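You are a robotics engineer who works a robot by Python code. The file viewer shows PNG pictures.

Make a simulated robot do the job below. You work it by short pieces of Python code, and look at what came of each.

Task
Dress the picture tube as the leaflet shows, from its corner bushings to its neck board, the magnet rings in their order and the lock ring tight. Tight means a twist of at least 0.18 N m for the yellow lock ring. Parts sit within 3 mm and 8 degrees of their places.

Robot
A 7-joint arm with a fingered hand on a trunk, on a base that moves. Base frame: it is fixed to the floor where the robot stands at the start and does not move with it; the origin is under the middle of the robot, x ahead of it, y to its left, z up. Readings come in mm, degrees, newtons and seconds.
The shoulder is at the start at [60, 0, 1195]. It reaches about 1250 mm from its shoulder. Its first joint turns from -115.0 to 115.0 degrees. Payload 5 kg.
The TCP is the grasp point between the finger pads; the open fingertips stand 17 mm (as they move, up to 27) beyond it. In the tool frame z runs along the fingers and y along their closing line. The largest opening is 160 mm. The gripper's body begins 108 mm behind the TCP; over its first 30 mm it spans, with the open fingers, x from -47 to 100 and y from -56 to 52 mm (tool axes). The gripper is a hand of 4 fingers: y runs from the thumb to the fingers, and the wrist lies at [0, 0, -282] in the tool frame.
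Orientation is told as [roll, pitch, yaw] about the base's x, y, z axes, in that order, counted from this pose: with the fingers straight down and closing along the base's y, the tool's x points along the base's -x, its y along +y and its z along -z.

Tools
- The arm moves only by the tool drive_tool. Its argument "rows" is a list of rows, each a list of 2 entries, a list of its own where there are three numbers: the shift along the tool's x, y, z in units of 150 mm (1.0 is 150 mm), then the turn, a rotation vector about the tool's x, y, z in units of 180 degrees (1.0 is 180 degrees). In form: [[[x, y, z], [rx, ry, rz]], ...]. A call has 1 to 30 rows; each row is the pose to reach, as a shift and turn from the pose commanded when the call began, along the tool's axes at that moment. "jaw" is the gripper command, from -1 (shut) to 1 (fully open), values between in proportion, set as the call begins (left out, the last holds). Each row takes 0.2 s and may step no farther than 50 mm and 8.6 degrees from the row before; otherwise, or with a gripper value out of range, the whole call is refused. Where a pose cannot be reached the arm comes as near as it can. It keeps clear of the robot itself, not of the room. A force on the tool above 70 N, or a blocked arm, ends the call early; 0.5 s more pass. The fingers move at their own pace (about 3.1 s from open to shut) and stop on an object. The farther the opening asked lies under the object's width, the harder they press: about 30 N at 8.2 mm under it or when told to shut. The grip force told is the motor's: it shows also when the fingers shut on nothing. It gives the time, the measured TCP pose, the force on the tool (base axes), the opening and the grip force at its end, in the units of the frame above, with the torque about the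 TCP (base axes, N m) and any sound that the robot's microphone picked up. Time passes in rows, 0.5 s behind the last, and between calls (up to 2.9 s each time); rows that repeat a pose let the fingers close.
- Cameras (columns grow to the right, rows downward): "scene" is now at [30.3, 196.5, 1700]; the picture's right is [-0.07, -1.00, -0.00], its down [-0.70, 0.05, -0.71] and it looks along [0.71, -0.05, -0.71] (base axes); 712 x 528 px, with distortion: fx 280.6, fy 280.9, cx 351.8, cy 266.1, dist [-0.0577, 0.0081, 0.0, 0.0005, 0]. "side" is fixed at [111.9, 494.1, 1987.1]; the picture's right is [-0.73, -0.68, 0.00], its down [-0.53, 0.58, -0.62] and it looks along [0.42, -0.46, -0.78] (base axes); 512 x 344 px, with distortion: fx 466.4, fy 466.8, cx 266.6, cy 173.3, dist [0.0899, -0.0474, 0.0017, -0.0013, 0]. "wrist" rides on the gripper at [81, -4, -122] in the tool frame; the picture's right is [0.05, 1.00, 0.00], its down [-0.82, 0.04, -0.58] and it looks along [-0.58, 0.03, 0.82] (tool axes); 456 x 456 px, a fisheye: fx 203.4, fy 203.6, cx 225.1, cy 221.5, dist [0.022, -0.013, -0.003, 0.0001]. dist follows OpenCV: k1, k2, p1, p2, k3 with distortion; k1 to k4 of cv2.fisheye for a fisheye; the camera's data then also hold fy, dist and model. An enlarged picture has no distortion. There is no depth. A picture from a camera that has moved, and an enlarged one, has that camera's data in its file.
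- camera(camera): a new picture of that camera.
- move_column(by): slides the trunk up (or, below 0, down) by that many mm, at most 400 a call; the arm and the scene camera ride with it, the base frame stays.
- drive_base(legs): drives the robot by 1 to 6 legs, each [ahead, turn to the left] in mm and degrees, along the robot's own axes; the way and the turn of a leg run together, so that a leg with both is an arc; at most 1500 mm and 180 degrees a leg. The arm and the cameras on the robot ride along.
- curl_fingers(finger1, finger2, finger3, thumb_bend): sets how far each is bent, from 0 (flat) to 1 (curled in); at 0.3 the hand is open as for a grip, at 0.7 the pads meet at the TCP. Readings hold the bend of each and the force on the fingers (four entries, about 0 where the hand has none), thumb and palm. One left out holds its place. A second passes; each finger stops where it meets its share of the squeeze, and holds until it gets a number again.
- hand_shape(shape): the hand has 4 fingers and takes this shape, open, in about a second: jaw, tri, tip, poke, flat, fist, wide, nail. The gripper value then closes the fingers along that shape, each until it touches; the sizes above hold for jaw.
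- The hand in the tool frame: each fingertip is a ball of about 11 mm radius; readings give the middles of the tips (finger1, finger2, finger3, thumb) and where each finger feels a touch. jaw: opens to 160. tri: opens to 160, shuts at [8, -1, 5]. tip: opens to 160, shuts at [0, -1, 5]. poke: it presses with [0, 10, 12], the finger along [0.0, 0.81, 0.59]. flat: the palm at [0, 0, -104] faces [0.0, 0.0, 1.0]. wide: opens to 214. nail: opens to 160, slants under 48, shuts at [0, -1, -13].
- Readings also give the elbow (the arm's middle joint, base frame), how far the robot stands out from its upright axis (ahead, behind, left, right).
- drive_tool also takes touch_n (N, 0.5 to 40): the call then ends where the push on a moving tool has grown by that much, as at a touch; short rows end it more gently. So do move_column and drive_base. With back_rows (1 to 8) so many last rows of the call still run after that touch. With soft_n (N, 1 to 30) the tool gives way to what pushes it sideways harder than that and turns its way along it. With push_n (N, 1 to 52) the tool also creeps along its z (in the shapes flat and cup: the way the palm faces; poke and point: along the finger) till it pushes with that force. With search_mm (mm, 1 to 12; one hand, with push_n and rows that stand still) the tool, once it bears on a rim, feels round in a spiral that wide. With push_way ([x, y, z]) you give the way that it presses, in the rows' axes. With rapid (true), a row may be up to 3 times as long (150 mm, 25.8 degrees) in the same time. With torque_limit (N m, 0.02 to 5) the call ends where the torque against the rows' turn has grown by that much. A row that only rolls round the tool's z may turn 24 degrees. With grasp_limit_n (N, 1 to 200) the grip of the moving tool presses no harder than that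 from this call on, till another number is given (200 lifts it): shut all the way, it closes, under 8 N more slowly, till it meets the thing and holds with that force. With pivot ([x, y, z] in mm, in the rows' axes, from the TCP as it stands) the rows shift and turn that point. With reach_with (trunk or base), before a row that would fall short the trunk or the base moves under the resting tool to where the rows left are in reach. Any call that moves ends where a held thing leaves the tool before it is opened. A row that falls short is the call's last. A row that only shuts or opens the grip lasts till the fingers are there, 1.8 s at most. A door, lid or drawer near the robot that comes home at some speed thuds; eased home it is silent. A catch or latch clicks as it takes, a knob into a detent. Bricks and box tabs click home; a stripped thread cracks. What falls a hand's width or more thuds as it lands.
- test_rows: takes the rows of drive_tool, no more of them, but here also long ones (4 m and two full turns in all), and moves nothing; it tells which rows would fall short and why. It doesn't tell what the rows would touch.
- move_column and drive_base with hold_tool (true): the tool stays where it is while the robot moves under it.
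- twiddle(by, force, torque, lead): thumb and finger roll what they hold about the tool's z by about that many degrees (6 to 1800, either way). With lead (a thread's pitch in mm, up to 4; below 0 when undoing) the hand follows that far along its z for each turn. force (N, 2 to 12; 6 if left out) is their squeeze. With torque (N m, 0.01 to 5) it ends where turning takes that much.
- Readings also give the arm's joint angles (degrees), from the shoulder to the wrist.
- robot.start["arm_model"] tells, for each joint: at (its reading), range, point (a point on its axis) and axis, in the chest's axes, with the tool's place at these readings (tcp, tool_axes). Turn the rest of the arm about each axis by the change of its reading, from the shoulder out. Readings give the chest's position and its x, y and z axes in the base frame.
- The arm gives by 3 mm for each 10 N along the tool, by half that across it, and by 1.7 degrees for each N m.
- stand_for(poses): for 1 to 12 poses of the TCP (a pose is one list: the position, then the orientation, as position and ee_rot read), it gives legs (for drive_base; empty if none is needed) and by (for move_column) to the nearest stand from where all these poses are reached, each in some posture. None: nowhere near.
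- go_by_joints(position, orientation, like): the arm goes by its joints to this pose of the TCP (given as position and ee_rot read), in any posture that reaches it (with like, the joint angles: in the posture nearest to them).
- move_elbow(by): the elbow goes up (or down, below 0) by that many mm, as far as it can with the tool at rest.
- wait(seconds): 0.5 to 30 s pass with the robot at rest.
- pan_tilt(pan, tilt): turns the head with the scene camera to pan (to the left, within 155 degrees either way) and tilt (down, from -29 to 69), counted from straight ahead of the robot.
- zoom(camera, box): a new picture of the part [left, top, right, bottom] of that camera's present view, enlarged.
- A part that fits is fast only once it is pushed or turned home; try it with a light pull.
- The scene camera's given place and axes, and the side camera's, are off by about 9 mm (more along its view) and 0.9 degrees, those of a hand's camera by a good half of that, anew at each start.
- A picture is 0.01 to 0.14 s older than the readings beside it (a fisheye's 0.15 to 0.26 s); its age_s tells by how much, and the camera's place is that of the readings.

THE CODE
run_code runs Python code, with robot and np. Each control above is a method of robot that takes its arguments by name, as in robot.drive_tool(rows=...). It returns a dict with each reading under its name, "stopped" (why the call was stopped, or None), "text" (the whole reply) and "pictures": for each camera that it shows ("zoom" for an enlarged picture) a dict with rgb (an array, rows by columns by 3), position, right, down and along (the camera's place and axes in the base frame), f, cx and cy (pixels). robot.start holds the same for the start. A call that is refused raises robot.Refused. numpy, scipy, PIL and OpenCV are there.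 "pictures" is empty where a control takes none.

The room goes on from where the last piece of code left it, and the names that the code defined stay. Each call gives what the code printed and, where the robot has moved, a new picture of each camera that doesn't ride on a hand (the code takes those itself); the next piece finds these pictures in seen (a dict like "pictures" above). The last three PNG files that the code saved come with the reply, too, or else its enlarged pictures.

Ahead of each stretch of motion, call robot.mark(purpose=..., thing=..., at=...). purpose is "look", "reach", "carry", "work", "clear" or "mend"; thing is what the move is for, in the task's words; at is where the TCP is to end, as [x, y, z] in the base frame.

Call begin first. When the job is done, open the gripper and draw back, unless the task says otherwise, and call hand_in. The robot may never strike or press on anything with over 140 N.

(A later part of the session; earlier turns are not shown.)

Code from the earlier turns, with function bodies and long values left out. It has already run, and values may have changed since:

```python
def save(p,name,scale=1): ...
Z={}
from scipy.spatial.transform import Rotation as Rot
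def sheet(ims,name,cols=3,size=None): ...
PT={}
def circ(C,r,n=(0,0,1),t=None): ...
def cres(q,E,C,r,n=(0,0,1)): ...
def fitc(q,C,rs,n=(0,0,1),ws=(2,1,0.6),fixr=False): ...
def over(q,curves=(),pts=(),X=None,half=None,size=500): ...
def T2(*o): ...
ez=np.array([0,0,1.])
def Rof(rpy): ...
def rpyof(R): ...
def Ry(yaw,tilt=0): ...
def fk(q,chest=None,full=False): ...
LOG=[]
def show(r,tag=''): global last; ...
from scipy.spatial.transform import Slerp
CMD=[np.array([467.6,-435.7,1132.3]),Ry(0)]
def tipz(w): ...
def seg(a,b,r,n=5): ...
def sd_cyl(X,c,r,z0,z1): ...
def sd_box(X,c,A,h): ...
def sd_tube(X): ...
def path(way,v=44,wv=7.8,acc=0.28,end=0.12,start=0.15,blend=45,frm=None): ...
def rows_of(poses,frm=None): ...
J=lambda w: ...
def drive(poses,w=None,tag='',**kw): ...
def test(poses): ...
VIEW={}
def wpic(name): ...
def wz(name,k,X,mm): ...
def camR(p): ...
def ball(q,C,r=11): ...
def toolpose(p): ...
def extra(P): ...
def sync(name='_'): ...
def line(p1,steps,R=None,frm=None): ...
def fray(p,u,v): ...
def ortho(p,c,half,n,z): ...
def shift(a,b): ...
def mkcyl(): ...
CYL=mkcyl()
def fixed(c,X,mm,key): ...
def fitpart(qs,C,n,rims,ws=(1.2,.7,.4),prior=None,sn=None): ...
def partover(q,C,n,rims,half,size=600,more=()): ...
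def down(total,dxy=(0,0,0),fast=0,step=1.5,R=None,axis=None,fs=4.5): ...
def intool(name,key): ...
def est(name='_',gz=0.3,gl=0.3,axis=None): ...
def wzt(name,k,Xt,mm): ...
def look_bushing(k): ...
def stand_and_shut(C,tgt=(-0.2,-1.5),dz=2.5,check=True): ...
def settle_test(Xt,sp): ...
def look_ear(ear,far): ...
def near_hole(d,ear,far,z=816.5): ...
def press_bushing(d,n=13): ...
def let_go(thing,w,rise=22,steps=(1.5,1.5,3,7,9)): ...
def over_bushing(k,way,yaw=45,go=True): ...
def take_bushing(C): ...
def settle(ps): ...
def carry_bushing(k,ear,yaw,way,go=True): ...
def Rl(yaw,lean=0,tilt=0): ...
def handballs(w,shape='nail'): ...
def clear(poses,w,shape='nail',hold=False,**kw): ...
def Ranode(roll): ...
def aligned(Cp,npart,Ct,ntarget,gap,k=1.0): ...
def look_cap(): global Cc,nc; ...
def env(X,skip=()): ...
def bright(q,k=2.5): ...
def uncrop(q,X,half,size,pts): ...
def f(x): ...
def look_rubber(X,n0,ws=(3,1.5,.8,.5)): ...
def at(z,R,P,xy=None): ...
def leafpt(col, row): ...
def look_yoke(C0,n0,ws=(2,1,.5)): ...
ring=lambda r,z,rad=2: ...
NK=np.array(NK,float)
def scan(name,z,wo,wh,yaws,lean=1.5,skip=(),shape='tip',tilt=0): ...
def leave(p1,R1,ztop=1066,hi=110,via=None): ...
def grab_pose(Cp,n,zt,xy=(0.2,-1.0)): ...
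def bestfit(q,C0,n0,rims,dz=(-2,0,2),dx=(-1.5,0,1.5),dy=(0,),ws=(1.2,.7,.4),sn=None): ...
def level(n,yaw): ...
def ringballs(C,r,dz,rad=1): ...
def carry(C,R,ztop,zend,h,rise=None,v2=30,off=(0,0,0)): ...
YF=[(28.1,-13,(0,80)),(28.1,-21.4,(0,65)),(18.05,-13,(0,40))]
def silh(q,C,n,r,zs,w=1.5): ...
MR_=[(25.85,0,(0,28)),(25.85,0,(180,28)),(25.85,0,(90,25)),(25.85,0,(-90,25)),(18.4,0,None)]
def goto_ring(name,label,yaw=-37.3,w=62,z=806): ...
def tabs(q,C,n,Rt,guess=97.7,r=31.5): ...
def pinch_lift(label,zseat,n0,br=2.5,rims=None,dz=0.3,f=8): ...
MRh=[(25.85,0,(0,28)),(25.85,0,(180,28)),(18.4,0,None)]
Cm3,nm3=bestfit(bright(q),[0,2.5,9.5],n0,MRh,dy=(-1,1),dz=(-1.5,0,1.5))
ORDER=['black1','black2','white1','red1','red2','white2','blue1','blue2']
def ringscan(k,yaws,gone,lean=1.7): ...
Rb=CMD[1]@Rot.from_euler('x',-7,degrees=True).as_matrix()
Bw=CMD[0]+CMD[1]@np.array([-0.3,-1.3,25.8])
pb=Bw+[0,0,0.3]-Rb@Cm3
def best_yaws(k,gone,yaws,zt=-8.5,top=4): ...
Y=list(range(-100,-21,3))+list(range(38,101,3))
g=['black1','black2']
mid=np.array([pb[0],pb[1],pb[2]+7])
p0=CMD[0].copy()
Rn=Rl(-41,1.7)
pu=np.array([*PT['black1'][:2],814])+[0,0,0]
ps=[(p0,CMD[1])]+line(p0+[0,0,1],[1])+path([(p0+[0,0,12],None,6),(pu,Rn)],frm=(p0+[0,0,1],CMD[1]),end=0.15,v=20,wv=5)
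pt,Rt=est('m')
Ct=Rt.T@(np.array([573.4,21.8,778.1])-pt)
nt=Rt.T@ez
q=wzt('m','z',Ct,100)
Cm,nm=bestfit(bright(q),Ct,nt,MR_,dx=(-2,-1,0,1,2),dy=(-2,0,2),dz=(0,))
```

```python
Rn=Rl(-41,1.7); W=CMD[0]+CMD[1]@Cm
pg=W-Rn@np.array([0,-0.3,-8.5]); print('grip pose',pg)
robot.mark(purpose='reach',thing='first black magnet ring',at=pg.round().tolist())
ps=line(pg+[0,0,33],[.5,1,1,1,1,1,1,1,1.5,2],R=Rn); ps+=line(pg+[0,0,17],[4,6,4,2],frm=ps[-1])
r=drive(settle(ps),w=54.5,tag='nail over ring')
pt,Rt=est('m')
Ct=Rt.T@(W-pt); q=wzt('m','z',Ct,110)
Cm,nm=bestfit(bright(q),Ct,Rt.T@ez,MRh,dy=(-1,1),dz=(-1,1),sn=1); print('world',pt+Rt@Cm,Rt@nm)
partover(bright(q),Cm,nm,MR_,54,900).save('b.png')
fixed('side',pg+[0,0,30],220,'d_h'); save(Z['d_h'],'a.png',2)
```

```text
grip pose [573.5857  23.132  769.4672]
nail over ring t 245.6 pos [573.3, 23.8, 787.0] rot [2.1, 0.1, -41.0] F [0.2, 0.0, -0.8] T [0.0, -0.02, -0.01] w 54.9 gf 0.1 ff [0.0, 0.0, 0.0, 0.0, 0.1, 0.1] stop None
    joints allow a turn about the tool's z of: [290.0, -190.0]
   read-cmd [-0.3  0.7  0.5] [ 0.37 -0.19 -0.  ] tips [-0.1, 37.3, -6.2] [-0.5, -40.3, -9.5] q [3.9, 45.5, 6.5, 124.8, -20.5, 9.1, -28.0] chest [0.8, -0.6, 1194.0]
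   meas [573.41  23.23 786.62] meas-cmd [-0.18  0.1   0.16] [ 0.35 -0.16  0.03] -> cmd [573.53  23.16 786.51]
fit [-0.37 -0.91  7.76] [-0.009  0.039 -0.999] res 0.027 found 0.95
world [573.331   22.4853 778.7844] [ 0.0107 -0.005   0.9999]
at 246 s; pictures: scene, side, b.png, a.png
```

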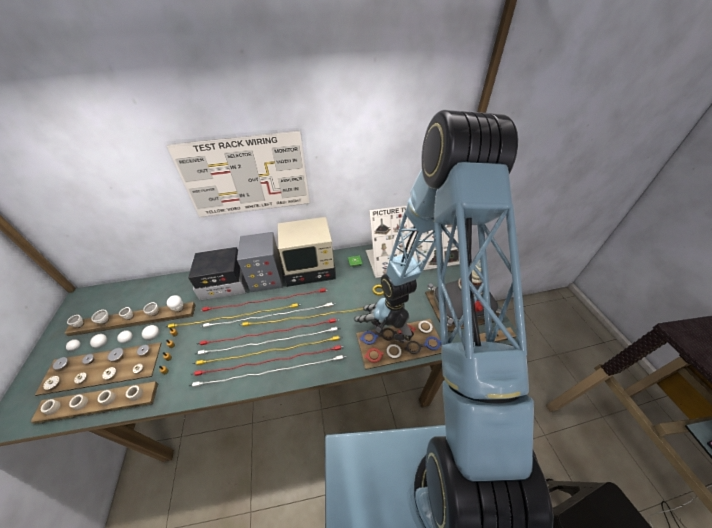

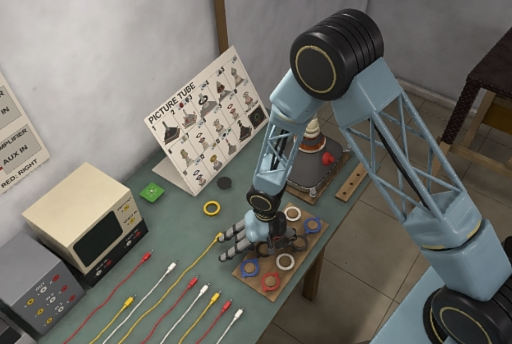

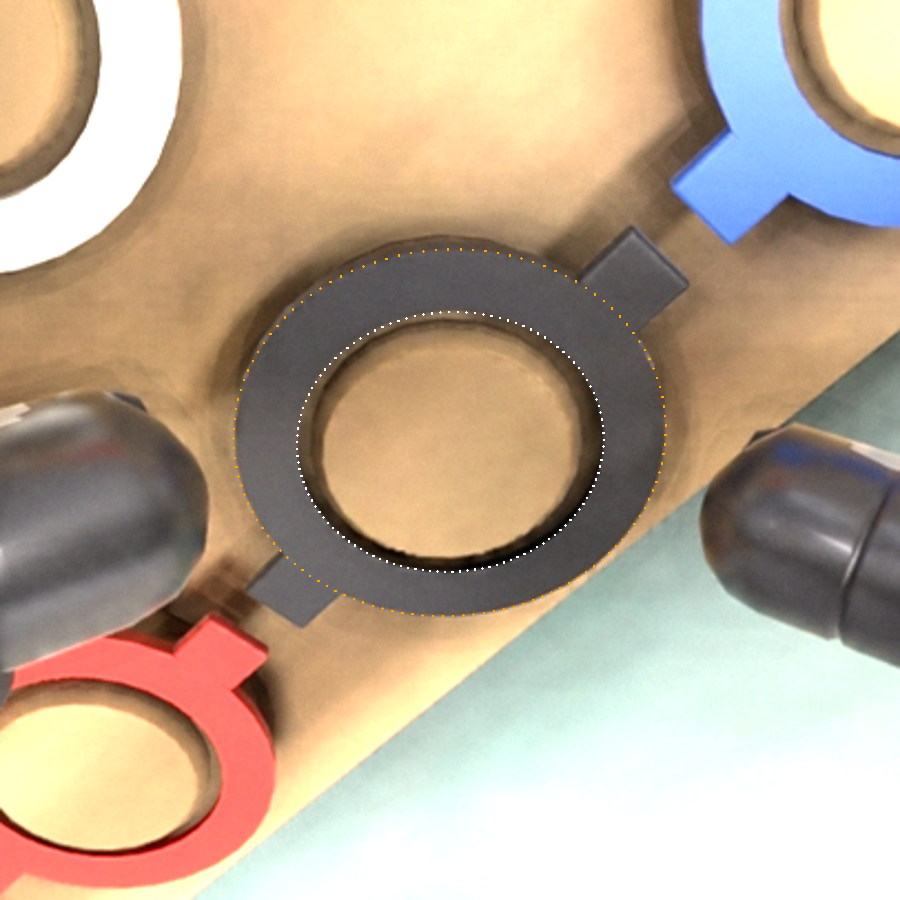

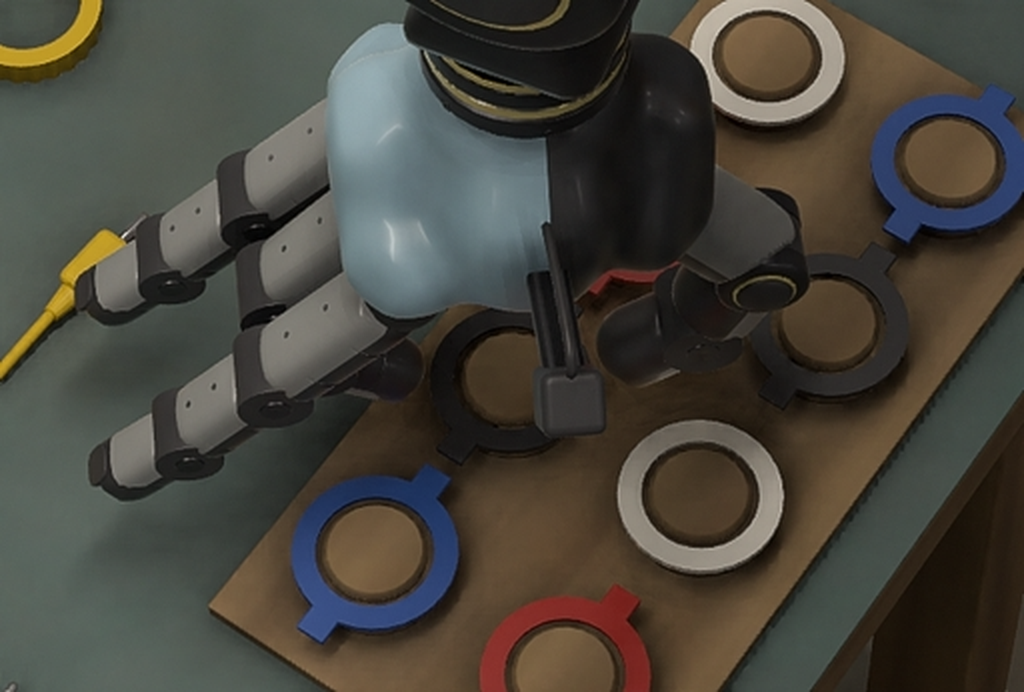

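```python
d=grab_pose(Cm,nm,-8.8,(0.0,-0.3)); print(d)
r=drive(line(CMD[0]+d,[5,5,3.5,1.8,1]),tag='down to ring',touch_n=2)
pt,Rt=est('m',gz=1 if r['stopped'] else .3)
q=wzt('m','z',[0,-1,-8],100); Cm2,nm2=bestfit(bright(q),[0,-0.3,-8.5],nm,MRh,dy=(-1,1),dz=(-1,0,1),sn=1); print('world',pt+Rt@Cm2)
partover(bright(q),Cm2,nm2,MR_,48,900).save('a.png')
if -11<Cm2[2]<-6.8 and abs(Cm2[0])<1.5:
    r=drive([(CMD[0].copy(),CMD[1])],tag='pinch',jaw=-1,grasp_limit_n=6)
    robot.mark(purpose='carry',thing='first black magnet ring',at=[687,-306,958])
    r=drive(settle(line(CMD[0]+[0,0,24],[5,8,8,3])),tag='lift')
    pt,Rt=est('m'); q=wzt('m','z',[0,-1,-8],100)
    Cm3,nm3=bestfit(bright(q),Cm2,nm2,MRh,dy=(-1,1),dz=(-1.5,0,1.5)); print('tabs',tabs(q,Cm3,nm3,Rt))
    partover(bright(q),Cm3,nm3,MR_,48,900).save('b.png')
```

```text
[  0.2176  -0.3118 -16.5668]
down to ring t 247.1 pos [573.9, 24.5, 773.1] rot [1.9, 0.0, -41.1] F [-0.1, -0.6, 0.4] T [-0.01, -0.02, 0.01] w 54.9 gf 0.1 ff [0.1, 0.0, 0.0, 0.0, 0.5, 0.0] stop stopped in row 5: the force on the tool changed by as much as was asked; the commanded pose now lies on the row's line, as far along as the tool got
    touch: [-, -, -, [0.3, -36.4, 5.6]]
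    joints allow a turn about the tool's z of: [290.0, -190.0]
    stopped in row 5: the force on the tool changed by as much as was asked; the commanded pose now lies on the row's line, as far along as the tool got
   read-cmd [0.1 1.7 3.2] [ 0.08 -0.1  -0.11] tips [-0.1, 37.3, -6.2] [-0.5, -40.3, -9.5] q [3.2, 47.3, 5.8, 124.2, -20.6, 7.9, -27.8] chest [0.8, -0.6, 1194.0]
   meas [574.39  23.36 772.15] meas-cmd [0.64 0.51 2.2 ] [ 0.11 -0.09 -0.07] -> cmd [573.94  23.   772.15]
fit [ 0.05 -0.54 -6.71] [-0.008  0.039 -0.999] res 0.029 found 0.95
world [573.634   22.6326 778.835 ]
at 247 s; pictures: scene, side, a.png
```

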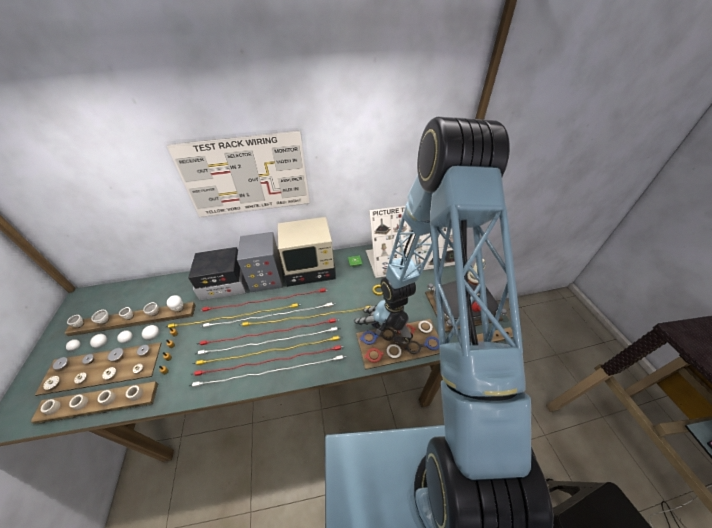

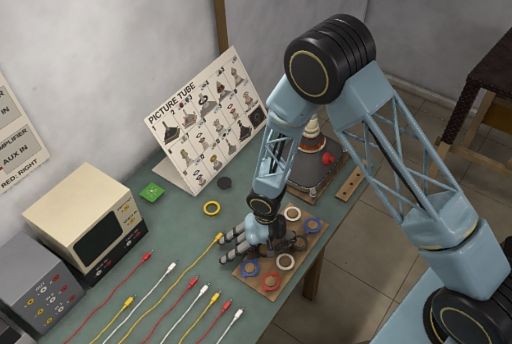

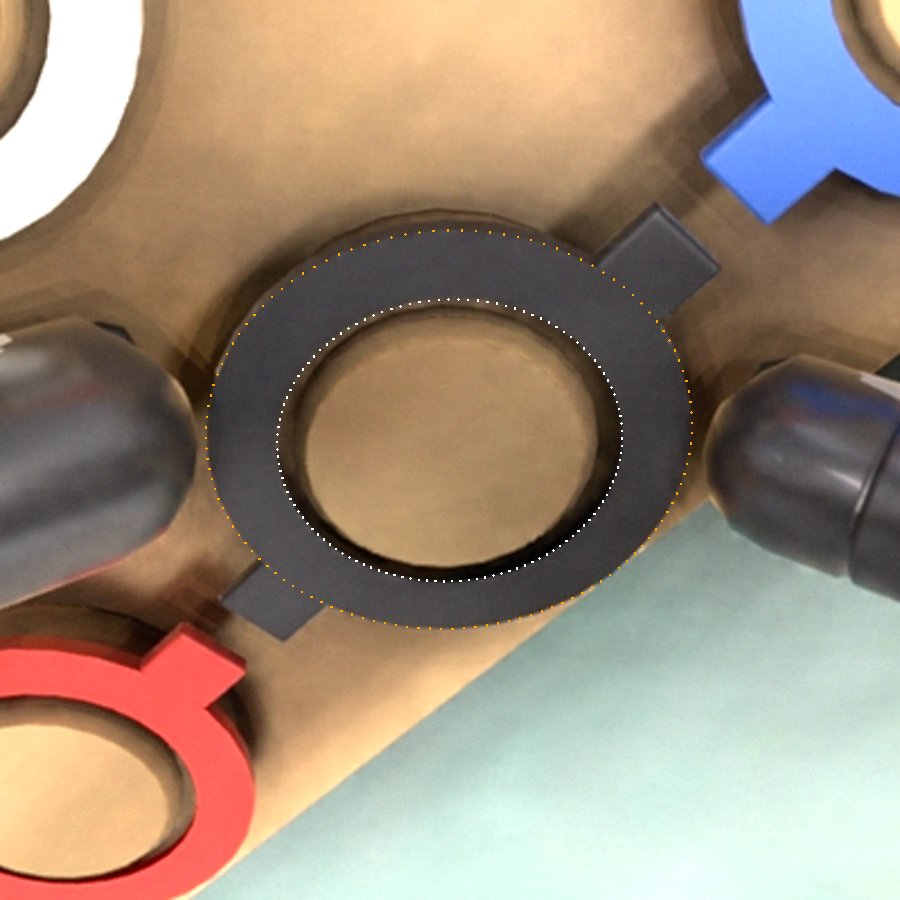

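```python
r=drive(line(CMD[0]-[0,0,2.8],[1,1.2,.6]),w=50.8,tag='narrow, sink')
pt,Rt=est('m')
q=wzt('m','z',[0,-1,-8],100); Cm2,nm2=bestfit(bright(q),[0,-0.3,-9.5],nm,MRh,dy=(-1,1),dz=(-1,0,1),sn=1); print('world',pt+Rt@Cm2)
partover(bright(q),Cm2,nm2,MR_,48,900).save('a.png')
if -11.5<Cm2[2]<-7.8 and abs(Cm2[0])<1.5:
    r=drive([(CMD[0].copy(),CMD[1])],tag='pinch',jaw=-1,grasp_limit_n=6)
    robot.mark(purpose='carry',thing='first black magnet ring',at=[687,-306,958])
    r=drive(settle(line(CMD[0]+[0,0,24],[5,8,8,3])),tag='lift')
    pt,Rt=est('m'); q=wzt('m','z',[0,-1,-8],100)
    Cm3,nm3=bestfit(bright(q),Cm2,nm2,MRh,dy=(-1,1),dz=(-1.5,0,1.5,3)); print('tabs',tabs(q,Cm3,nm3,Rt))
    partover(bright(q),Cm3,nm3,MR_,48,900).save('b.png')
```

```text
narrow, sink t 248.1 pos [575.4, 23.4, 769.5] rot [2.0, 0.0, -41.1] F [-0.1, -0.5, 0.9] T [0.02, -0.03, -0.02] w 51.5 gf 6.9 ff [0.0, 4.4, 0.0, 0.0, 4.5, 0.0] stop None
    touch: [-, [0.3, 23.6, -7.1], -, [0.8, -25.4, -9.5]]
    joints allow a turn about the tool's z of: [290.0, -190.0]
   read-cmd [1.5 0.4 0.1] [ 0.13 -0.15 -0.09] tips [-0.6, 32.8, -7.6] [-0.3, -36.9, -12.2] q [3.2, 47.6, 5.7, 124.1, -20.7, 7.6, -27.8] chest [0.8, -0.6, 1193.9]
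   meas [575.01  22.83 768.34] meas-cmd [ 1.07 -0.17 -1.02] [ 0.13 -0.18 -0.05] -> cmd [574.26  22.95 769.05]
fit [ 0.61 -1.05 -9.11] [-0.009  0.044 -0.999] res 0.031 found 1.00
world [573.2698  22.2597 777.7612]
pinch t 248.8 pos [575.4, 23.5, 769.3] rot [2.0, 0.0, -41.1] F [0.2, -0.7, 0.1] T [0.01, -0.03, -0.03] w 50.3 gf 5.4 ff [0.0, 3.6, 0.0, 0.1, 3.6, 0.1] stop None
    mean force: [-0.03, 0.15, 0.38]
    touch: [-, [-0.7, 25.0, -8.4], -, [0.8, -24.6, -11.1]]
    joints allow a turn about the tool's z of: [290.0, -190.0]
   read-cmd [1.1 0.5 0.3] [ 0.11 -0.11 -0.08] tips [0.5, 32.4, -9.5] [-0.2, -35.3, -12.3] q [3.2, 47.6, 5.6, 124.1, -20.7, 7.6, -27.8] chest [0.8, -0.6, 1194.0]
lift t 250.1 pos [574.2, 23.1, 794.2] rot [1.4, -0.1, -41.1] F [-0.4, -0.2, -0.5] T [0.01, -0.02, 0.05] w 50.0 gf 6.1 ff [0.0, 3.4, 0.0, 0.0, 3.6, 0.1] stop None
    touch: [-, [-0.3, 25.2, -8.4], -, [1.2, -25.1, -12.4]]
    joints allow a turn about the tool's z of: [290.0, -190.0]
   read-cmd [-0.1  0.1  1.2] [-0.41  0.21 -0.08] tips [0.5, 32.4, -9.5] [-0.1, -36.2, -11.9] q [3.7, 44.9, 6.6, 124.6, -20.4, 10.4, -27.9] chest [0.8, -0.6, 1194.0]
   meas [573.71  22.4  792.77] meas-cmd [-0.56 -0.55 -0.28] [-0.37  0.28 -0.09] -> cmd [574.1   22.79 792.96]
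fit [  0.33  -0.08 -11.35] [-0.     0.1   -0.995] res 0.039 found 0.89
tabs [96.7 96.5]
at 250 s; pictures: scene, side, a.png, b.png
```

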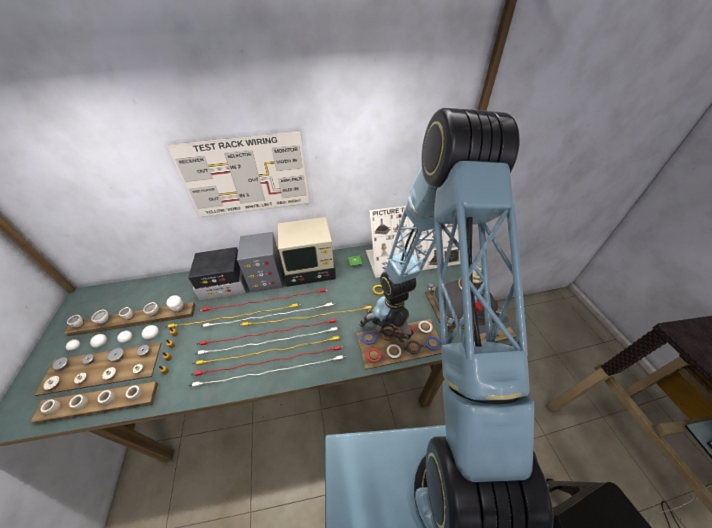

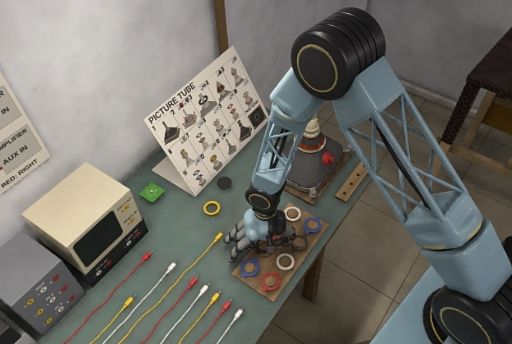

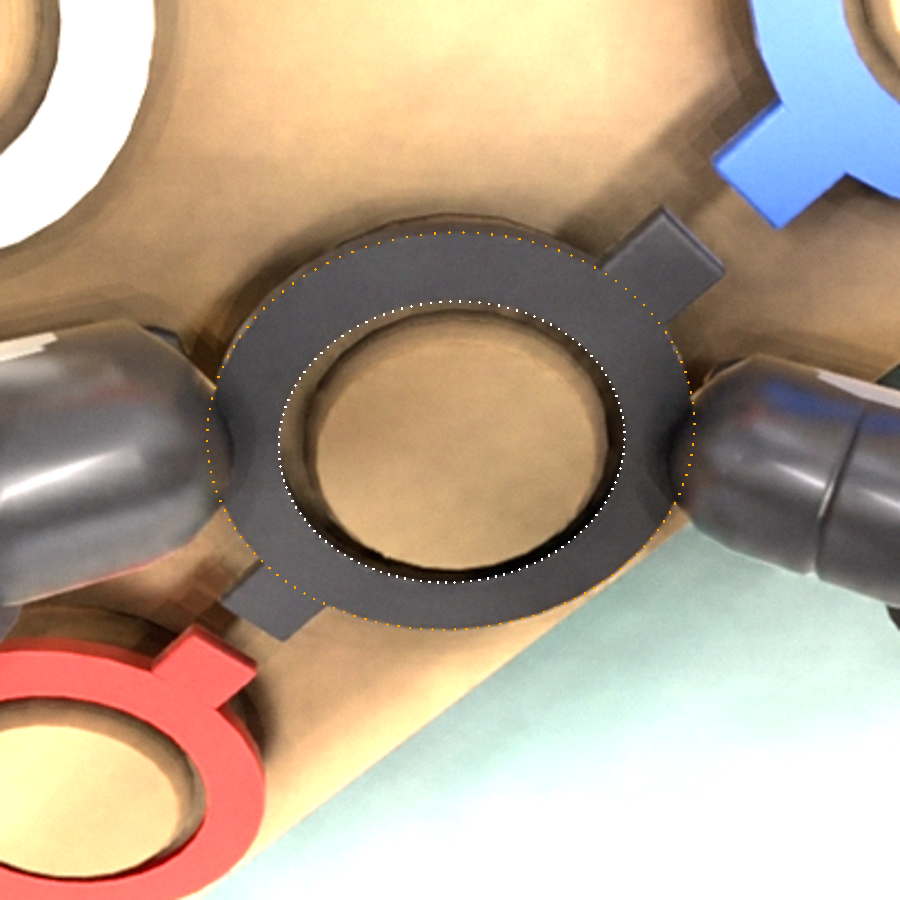

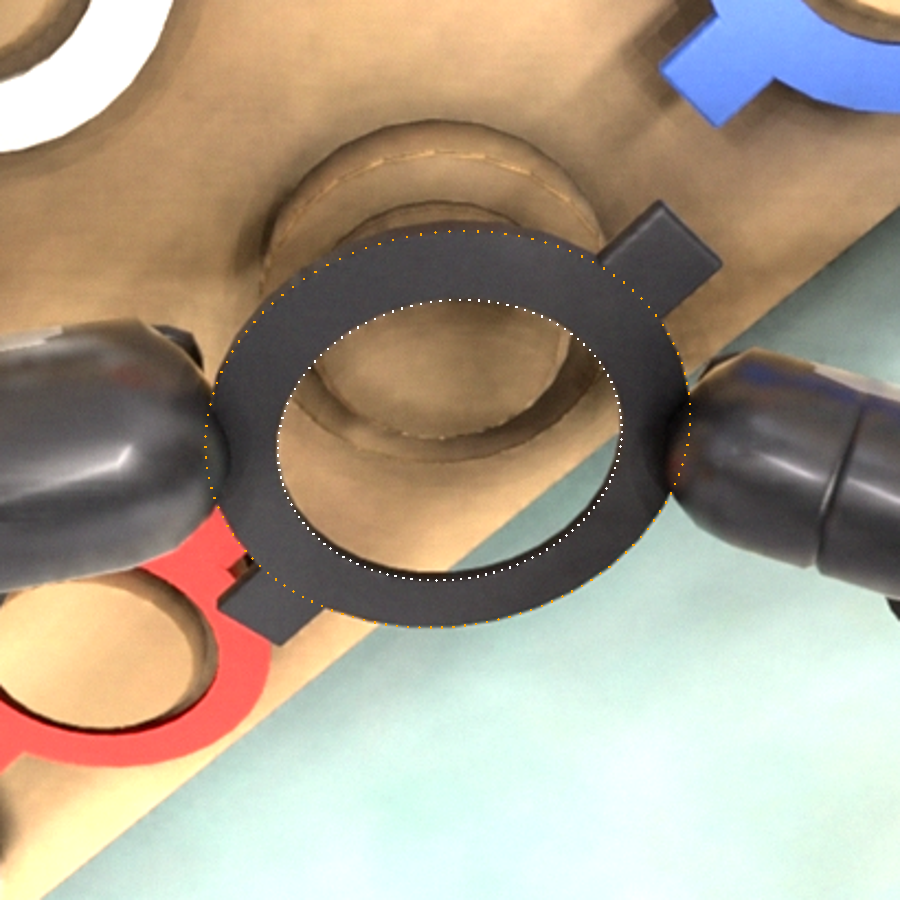

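```python
MRh=[(25.85,0,(0,28)),(25.85,0,(180,28)),(25.85,0,(-50,12)),(25.85,0,(50,12)),(18.4,0,(0,115))]
Ca,na=bestfit(bright(q),Cm3,nm3,MRh,dz=(-1,0,1))
r=show(robot.wait(seconds=2),'wait')
pt,Rt=est('m',gz=0,gl=0); q=wzt('m','z',[0,-1,-8],100)
Cb,nb=bestfit(bright(q),Ca,na,MRh,dy=(-1,0,1),dz=(-1.5,0,1.5))
partover(bright(q),Cb,nb,MR_,48,900).save('b.png')
```

```text
fit [ 0.2  -0.24 -9.98] [ 0.05   0.088 -0.995] res 0.042 found 0.87
wait t 252.1 pos [574.2, 23.2, 794.1] rot [1.4, -0.1, -41.1] F [-0.1, -0.3, -0.1] T [0.0, 0.02, 0.0] w 50.0 gf 6.3 ff [0.0, 3.3, 0.1, 0.0, 3.5, 0.0] stop None
    mean force: [-0.01, 0.06, -0.04]
    touch: [-, [0.4, 24.8, -7.7], -, [0.6, -24.7, -11.7]]
   meas [573.69  22.45 792.66] meas-cmd [-0.41 -0.34 -0.31] [-0.3   0.23 -0.07] -> cmd [574.1   22.79 792.96]
fit [  0.73  -0.12 -10.74] [ 0.04   0.094 -0.995] res 0.035 found 0.86
at 252 s; pictures: scene, side, b.png
```

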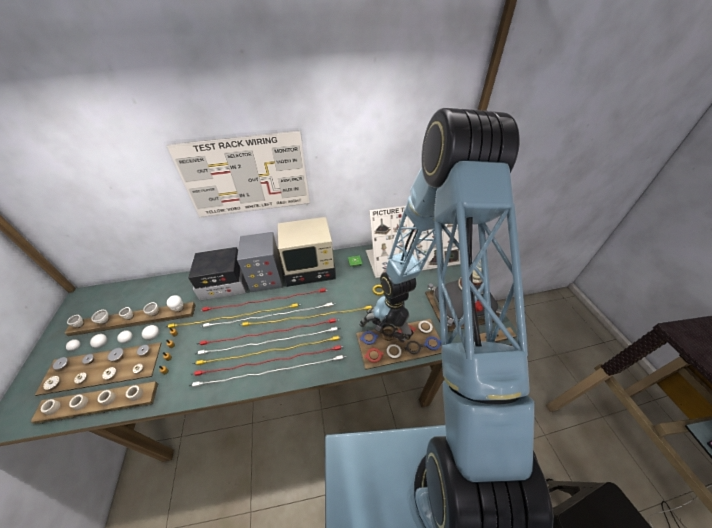

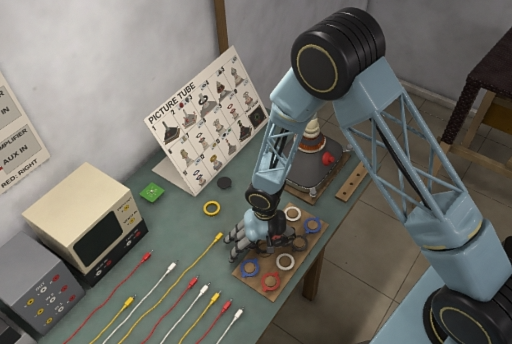

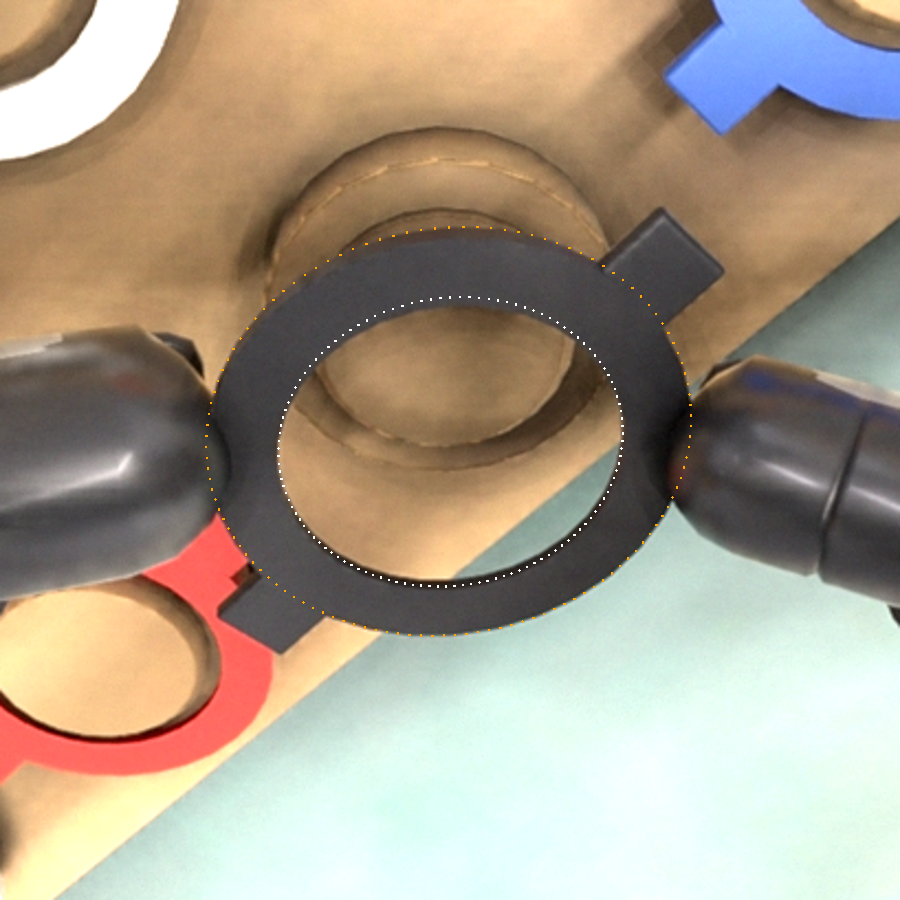

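```python
def RS(t=3.0,Ro=25.85,ri=18.4): return [(Ro,-t,(0,28)),(Ro,0,(180,28)),(ri,0,(0,75)),(ri,-t,(180,60)),(Ro,-t,(-50,14)),(Ro,0,(130,14)),(Ro,-t,(50,14)),(Ro,0,(-130,14))]
for t in (2,2.5,3,3.5):
    print(t,end=' '); Cb,nb=bestfit(bright(q),[0.3,-0.1,-11.3],[0,.1,-1],RS(t),dz=(-.7,0,.7),dx=(-.7,0,.7),ws=(.7,.4,.3))
Cb,nb=bestfit(bright(q),[0.3,-0.1,-11.3],[0,.1,-1],RS(2.5),dz=(-.7,0,.7),dx=(-.7,0,.7),ws=(.7,.4,.3))
partover(bright(q,3.5),Cb,nb,RS(2.5)[:4],36,1000).save('b.png')
```

```text
2 fit [  0.39  -0.07 -11.32] [ 0.006  0.102 -0.995] res 0.048 found 0.95
2.5 fit [  0.11  -0.04 -11.01] [ 0.005  0.1   -0.995] res 0.045 found 0.83
3 fit [ -0.04   0.04 -10.69] [ 0.011  0.102 -0.995] res 0.052 found 0.81
3.5 fit [ -0.23  -0.01 -11.07] [-0.012  0.104 -0.994] res 0.048 found 0.83
fit [  0.11  -0.04 -11.01] [ 0.005  0.1   -0.995] res 0.045 found 0.83
at 252 s; pictures: b.png
```

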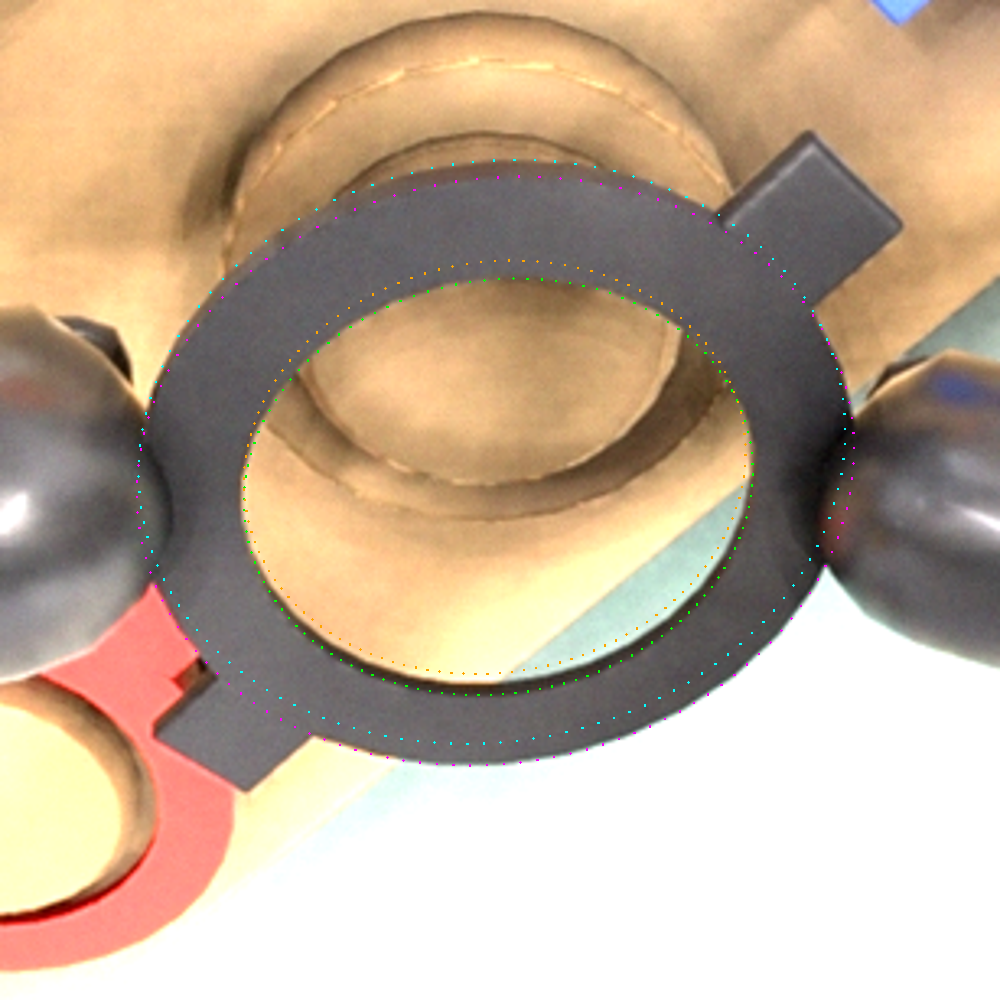

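```python
for k in list(CYL):
    if k.startswith('black1'): CYL.pop(k)
Cb,nb=bestfit(q,[0.3,-0.1,-11.3],[0,.1,-1],RS(2),dz=(-.7,0,.7),dx=(-.7,0,.7),ws=(.7,.4,.3))
STOP=1001.4
def ring_over(C,n,yaw,w=50):
    Rk=level(n,yaw); ps,fine=carry(C,Rk,1051,1009,2,rise=120,v2=24)
    c=clear(fine[2:],w,'nail',held=ringballs(C,19.4,1)+ringballs(C,25,1)+ringballs(C,34,1)[1::2],n=6); print(len(ps),c)
    assert c[0][0]>2.5 and min([x[0] for x in c if x[2] not in('neck','seat_sleeve')]+[9])>6
    t=robot.test_rows(rows=rows_of(ps[:30]))['text']; assert t.startswith('every row'),t
    return drive(ps,tag='ring over sleeve')
def look_sleeve(C,n,br=2.5,t=2):
    pt,Rt=est('m'); nt=Rt.T@ez
    q=wzt('m','z',[0,-1,0],110)
    C2,n2=bestfit(q,C,n,[r_ for r_ in RS(t) if abs(r_[2][0])<100]+[(25.85,0,(130,14)),(25.85,0,(-130,14))],dz=(-.7,0,.7),dx=(0,),ws=(.7,.4,.3),sn=1.5)
    St=Rt.T@(np.array([*NK[:2],STOP])-pt); Sp=Rt.T@(NK-pt)
    Sc,_,e,_=fitc(q,Sp,[(6.85,0,(180,75))],nt,ws=(1.5,.8,.4),fixr=True); print('spigot exp',Sp.round(2),'seen',Sc.round(2),round(e,3))
    Fc,fn=bestfit(q,St,nt,SFL,dz=(0,),dx=(-1,0,1),sn=.1,ws=(1,.5,.3)) if SFL else (St,nt)
    for nm_,Y in (('pose',St),('spigot',Sc),('stack',Fc)): k=(C2-Y)@nt; print(nm_,'offset',(Y+nt*k-C2).round(2),'height',round(k,1))
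    print('tabs',tabs(q,C2,n2,Rt),'tilt',np.degrees(np.arccos(n2@nt)).round(1))
    partover(bright(q,1.5),C2,n2,RS(t)[:3],52,900,more=[circ(Sc,6.85,nt),circ(Fc-nt*38,25.1,nt),circ(Fc-nt*38,18.05,nt)]).save('b.png')
    return C2,n2,St,Sc,Fc,nt,q
SFL=[(25.1,-38,(0,70)),(25.1,-43,(0,60)),(18.05,-38,(0,40))]
r=ring_over(Cb,nb,-40.3)
C2,n2,St,Sc,Fc,nt,q=look_sleeve(Cb,nb)
```

```text
fit [  0.4   -0.08 -11.35] [ 0.006  0.103 -0.995] res 0.050 found 0.87
21 [(3.7, 'held', 'neck', 89), (4.1, 'held', 'seat_sleeve', 92), (9.1, 'pinch', 'seat_sleeve', 92), (9.3, 'pinch', 'neck', 92), (10.8, 'held', 'spigot', 87), (16.3, 'pinch', 'spigot', 88)]
ring over sleeve t 256.4 pos [688.8, -305.8, 999.7] rot [5.9, 0.4, -40.3] F [0.1, -0.8, -0.2] T [0.03, -0.01, 0.01] w 46.8 gf 6.3 ff [0.0, 5.2, 0.1, 0.0, 5.2, 0.1] stop None
    touch: [-, [0.2, 25.1, -9.9], -, [0.2, -25.2, -12.3]]
    joints allow a turn about the tool's z of: [290.0, -140.0]
   read-cmd [0.4 0.2 2. ] [ 0.05  0.05 -0.02] tips [0.1, 32.7, -11.9] [-0.1, -36.2, -11.9] q [44.5, 38.7, 22.5, 97.4, -11.2, 45.6, -68.6] chest [0.8, -0.8, 1194.0]
   meas [ 688.48 -305.85  998.17] meas-cmd [0.11 0.19 0.45] [ 0.08 -0.01  0.04] -> cmd [ 688.4  -305.99  997.85]
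fit [  0.45  -0.23 -12.73] [-0.001  0.076 -0.997] res 0.034 found 0.69
spigot exp [  0.49   1.63 -28.64] seen [  1.63   1.76 -28.62] 0.054
fit [ 0.06 -0.99 -1.86] [ 0.006  0.105 -0.994] res 0.032 found 0.95
pose offset [-0.06  0.18  0.02] height 9.3
spigot offset [1.08 0.31 0.04] height -16.0
stack offset [-0.32  0.39  0.04] height 10.9
tabs [97.4 96.3] tilt 1.7
at 256 s; pictures: scene, side, b.png
```

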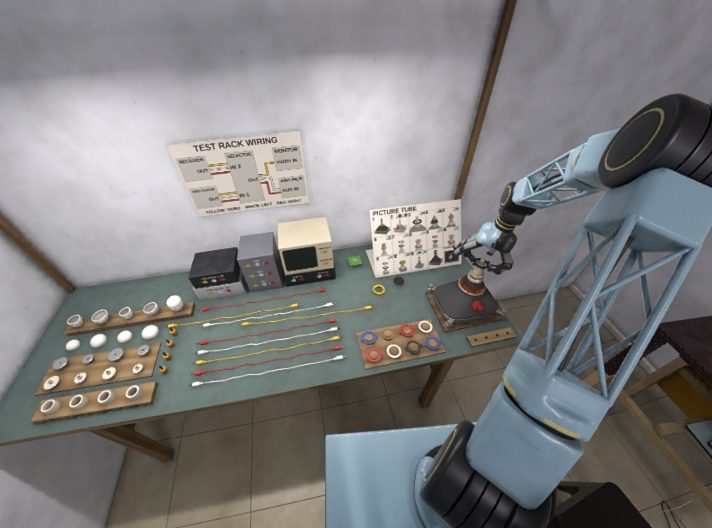

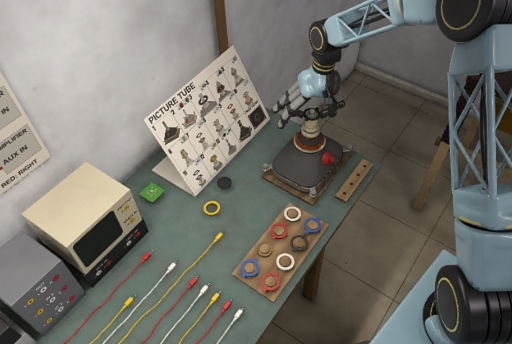

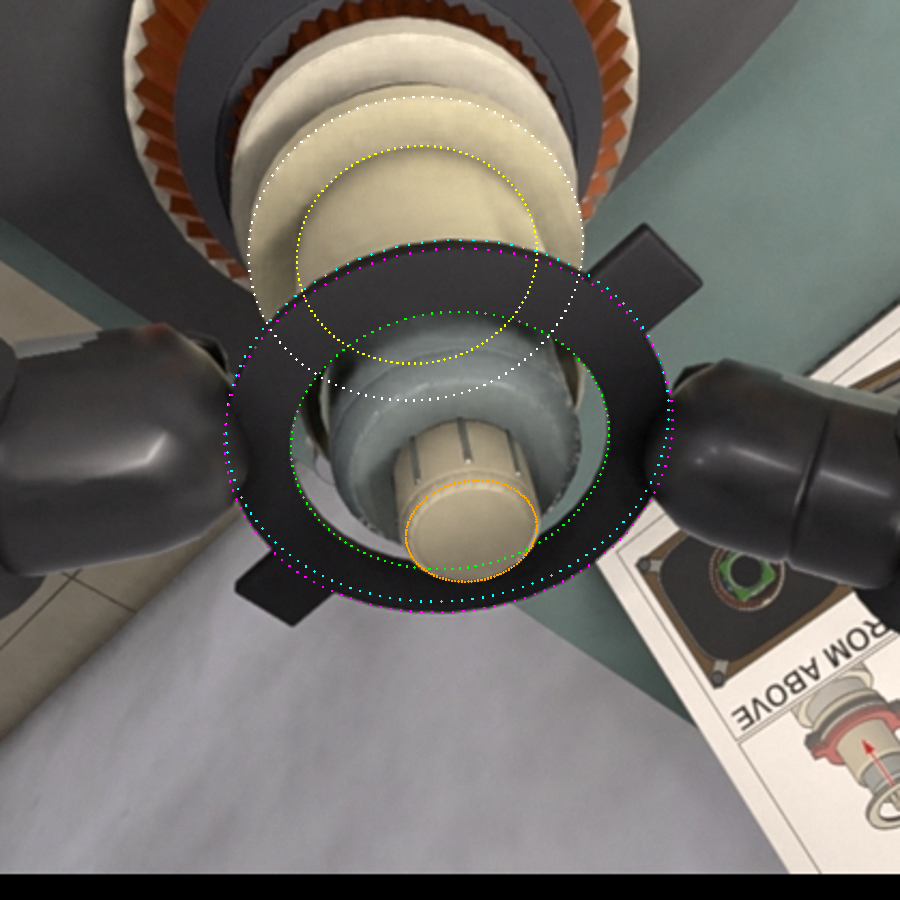

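```python
def ring_down(C2,n2,Fc,nt,seat,tag='ring down',touch=2.0,over_=1.5):
    """seat: height of the ring's top, when seated, relative to the sleeve's top"""
    k=(C2-Fc)@nt; p1,R1=aligned(C2,n2,Fc,nt,k); tot=k-seat; z0=CMD[0][2]
    ds=[2.0,4.5]; 
    while ds[-1]<tot+over_-.3:
        d=ds[-1]; st=2.5 if d<k+1 else (4.8 if d<tot-14 else (2.6 if d<tot-3 else 1.2)); ds.append(min(d+st,tot+over_))
    sl=Slerp([0,1],Rot.from_matrix([CMD[1],R1])); p0=CMD[0].copy()
    r=drive([(p0+(p1-p0)*min(1,(i+1)/2)-ez*d,sl(min(1,(i+1)/2)).as_matrix()) for i,d in enumerate(ds)],tag=tag,touch_n=touch)
    pt,Rt=est('m',gz=1 if r['stopped'] else .3); print('went %.1f of %.1f'%(p1[2]-CMD[0][2],tot))
    return r
r=ring_down(C2,n2,Fc,nt,-36)
pt,Rt=VIEW['m']['tool']; nt=Rt.T@ez; q=wzt('m','z',[0,-1,-10],110)
C3,n3=bestfit(q,C2,n2,[r_ for r_ in RS(2) if abs(r_[2][0])<100],dz=(-2,-1,0,1),dx=(0,),ws=(.7,.4,.3),sn=1.5); print('ring top world',pt+Rt@C3,'tabs',tabs(q,C3,n3,Rt))
partover(bright(q,1.5),C3,n3,RS(2)[:3],52,900).save('b.png')
```

```text
ring down t 260.0 pos [688.1, -304.5, 954.1] rot [4.1, -0.3, -40.3] F [-1.3, 0.5, 1.5] T [0.01, -0.01, -0.01] w 43.0 gf 6.0 ff [0.1, 5.6, 0.1, 0.0, 5.7, 0.1] stop stopped in row 16: the force on the tool changed by as much as was asked; the commanded pose now lies on the row's line, as far along as the tool got
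    touch: [-, [0.4, 24.4, -10.9], -, [0.0, -25.6, -12.9]]
    joints allow a turn about the tool's z of: [290.0, -140.0]
    heard: snap
    stopped in row 16: the force on the tool changed by as much as was asked; the commanded pose now lies on the row's line, as far along as the tool got
   read-cmd [-0.6  1.7  4.7] [-0.24 -0.06 -0.02] tips [-0.3, 33.9, -11.0] [0.0, -35.6, -14.5] q [42.0, 41.6, 20.0, 98.3, -13.8, 41.4, -66.4] chest [0.8, -0.8, 1193.9]
   meas [ 688.21 -305.86  953.43] meas-cmd [-0.32  0.31  3.56] [-0.18 -0.08  0.03] -> cmd [ 688.63 -306.15  952.97]
went 44.8 of 46.9
fit [ -0.61   0.07 -11.09] [-0.029  0.096 -0.995] res 0.035 found 0.84
ring top world [ 688.2602 -306.9085  964.4973] tabs [ 96.2 105.6]
at 260 s; pictures: scene, side, b.png
```

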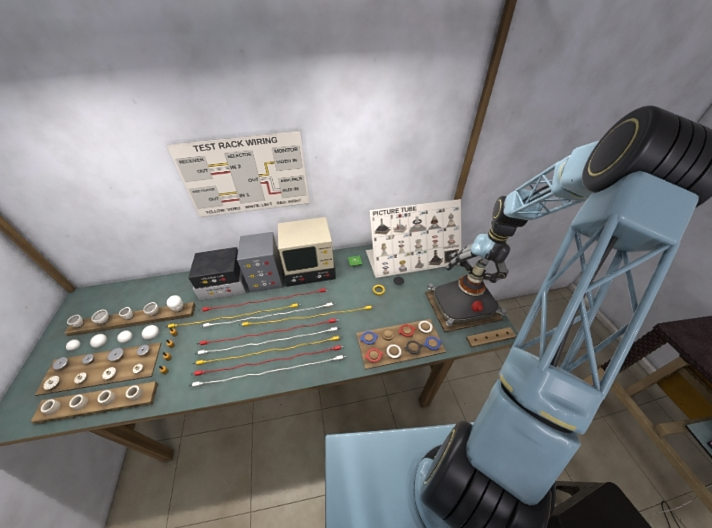

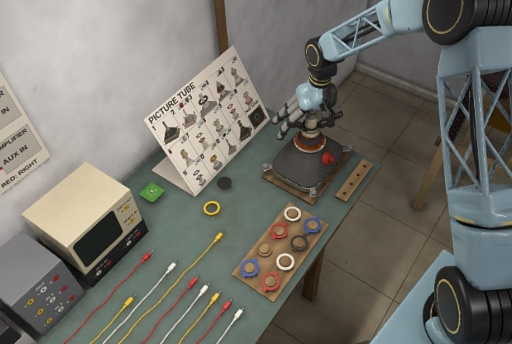

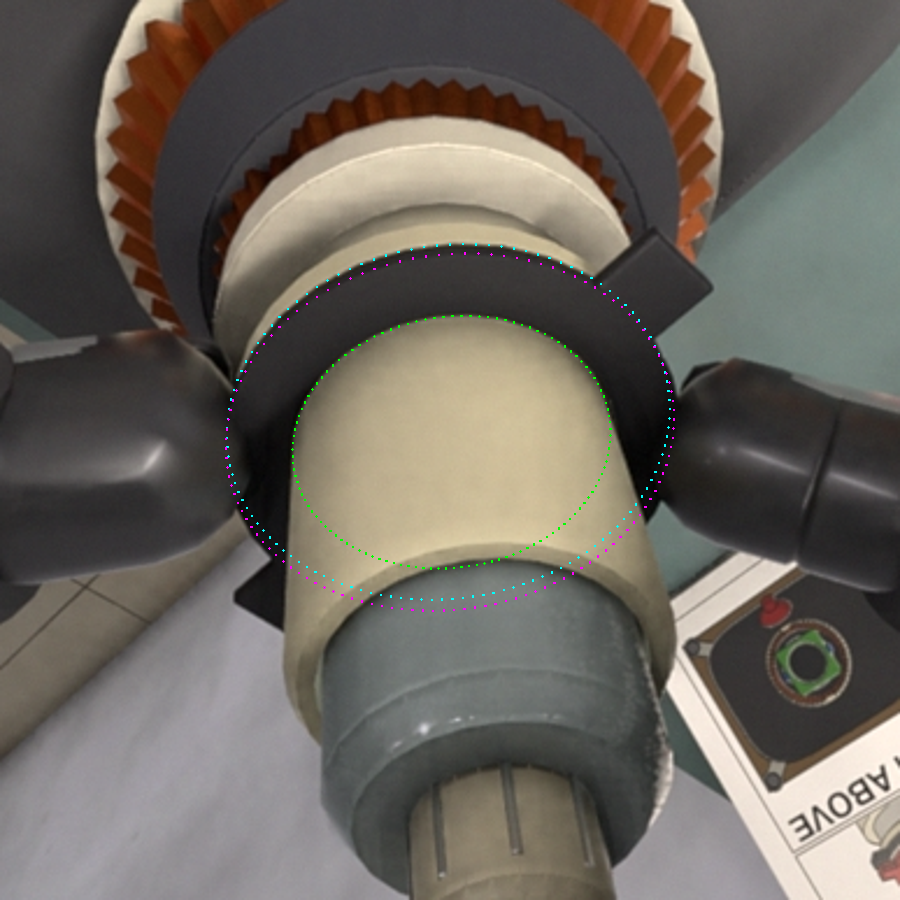

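```python
for t,r_ in LOG:
    h=[l for l in r_['text'].split('\n') if 'heard' in l]
    if h or any(s in t for s in('seat','press','push','yoke down','clamp down','sleeve down')): print(t,r_['time_s'],r_['position'],r_['ft_force'],h)
print(last['text'])
q=wzt('m','z',[0,-1,-15],120)
St=Rt.T@(np.array([*NK[:2],STOP])-pt)
Yc,yn=bestfit(q,St-nt*43,nt,YF[:2],dz=(-1,0,1),dx=(-1,0,1),sn=0.1)
Sc,sn_=bestfit(q,St,nt,[(15.05,0,(0,75)),(25.1,-43,(0,35))],dz=(-1,0,1),dx=(-1,0,1),sn=0.1)
print('collar top world',pt+Rt@Yc,'sleeve top world',pt+Rt@Sc)
over(q,[circ(Sc,15.05,nt),circ(Sc-nt*43,25.1,nt),circ(Sc-nt*38,25.1,nt),circ(Yc-nt*13,21.4,nt),circ(Yc-nt*13,28.1,nt)],[],Sc-nt*25,45,1000).save('b.png')
fixed('side',[*NK[:2],965],150,'d_st'); fixed('scene',[*NK[:2],965],150,'s_st'); sheet([Z['d_st'],Z['s_st']],'a.png',size=700)
```

```text
seat 10.2 [542.2, -430.3, 796.1] [0.2, -0.3, 10.6] []
press 28.3 [611.6, -431.4, 811.9] [0.1, -1.4, 4.3] []
press 30.3 [611.1, -431.3, 807.9] [1.4, 0.7, 6.9] ['heard: snap']
press 47.5 [792.9, -402.4, 809.8] [1.6, 0.5, 8.9] []
upright 49.2 [791.4, -403.7, 807.3] [1.5, 0.0, 10.6] ['heard: snap']
press 65.7 [580.8, -204.8, 808.2] [-0.3, -0.2, 7.1] ['heard: snap']
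press 66.9 [580.7, -205.1, 806.8] [-0.5, 0.2, 11.0] []
press 82.7 [760.4, -181.4, 806.7] [1.4, -0.4, 10.0] ['heard: snap']
press 101.9 [615.6, -317.3, 854.4] [-8.0, -1.1, 5.9] ['heard: snap']
seat 148.5 [685.1, -305.2, 899.9] [0.2, -0.4, 0.3] []
yoke down 171.3 [686.9, -305.0, 947.1] [0.2, 0.5, -0.8] []
clamp down 204.7 [687.7, -304.5, 945.2] [-0.8, 0.9, 2.6] []
sleeve down 224.4 [687.4, -307.1, 996.5] [2.0, -0.6, 1.9] []
ring down 260.0 [688.1, -304.5, 954.1] [-1.3, 0.5, 1.5] ['heard: snap']
time_s: 260.0
position: [688.1, -304.5, 954.1]
ee_rot: [4.1, -0.3, -40.3]
ft_force: [-1.3, 0.5, 1.5]
torque: [0.01, -0.01, -0.01]
grip_width: 43.0
grip_force: 6.0
shape: nail
bend: [0.27, 0.63, 0.17, 0.47]
finger forces: [0.1, 5.6, 0.1, 0.0, 5.7, 0.1]
fingertips: [[30.4, 95.4, 3.6], [-0.3, 33.9, -11.0], [-30.5, 105.3, 0.7], [0.0, -35.6, -14.5]]
touch: [-, [0.4, 24.4, -10.9], -, [0.0, -25.6, -12.9]]
joint angles: [42.0, 41.6, 20.0, 98.3, -13.8, 41.4, -66.4]
elbow: [339.4, -229.9, 1541.5]
joints allow a turn about the tool's z of: [290.0, -140.0]
trunk travel left (down, up): [-550.0, 440.0]
robot x, y, heading: [1.1, -0.0, 0.3]
stands out: [797.0, 310.0, 350.0, 391.0]
chest position: [0.8, -0.8, 1193.9]
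chest axes: [[1.0, 0.0, 0.0], [0.0, 1.0, 0.0001], [0.0, -0.0001, 1.0]]
head pan, tilt: [-4.1, 44.9]
heard: snap
stopped in row 16: the force on the tool changed by as much as was asked; the commanded pose now lies on the row's line, as far along as the tool got
fit [ 0.87 -1.3  -4.6 ] [-0.004  0.074 -0.997] res 0.041 found 0.93
fit [ -0.32   2.65 -46.65] [-0.004  0.074 -0.997] res 0.025 found 1.00
collar top world [ 686.5849 -306.6476  957.9164] sleeve top world [ 687.8834 -306.6581 1000.151 ]
at 260 s; pictures: b.png, a.png
```

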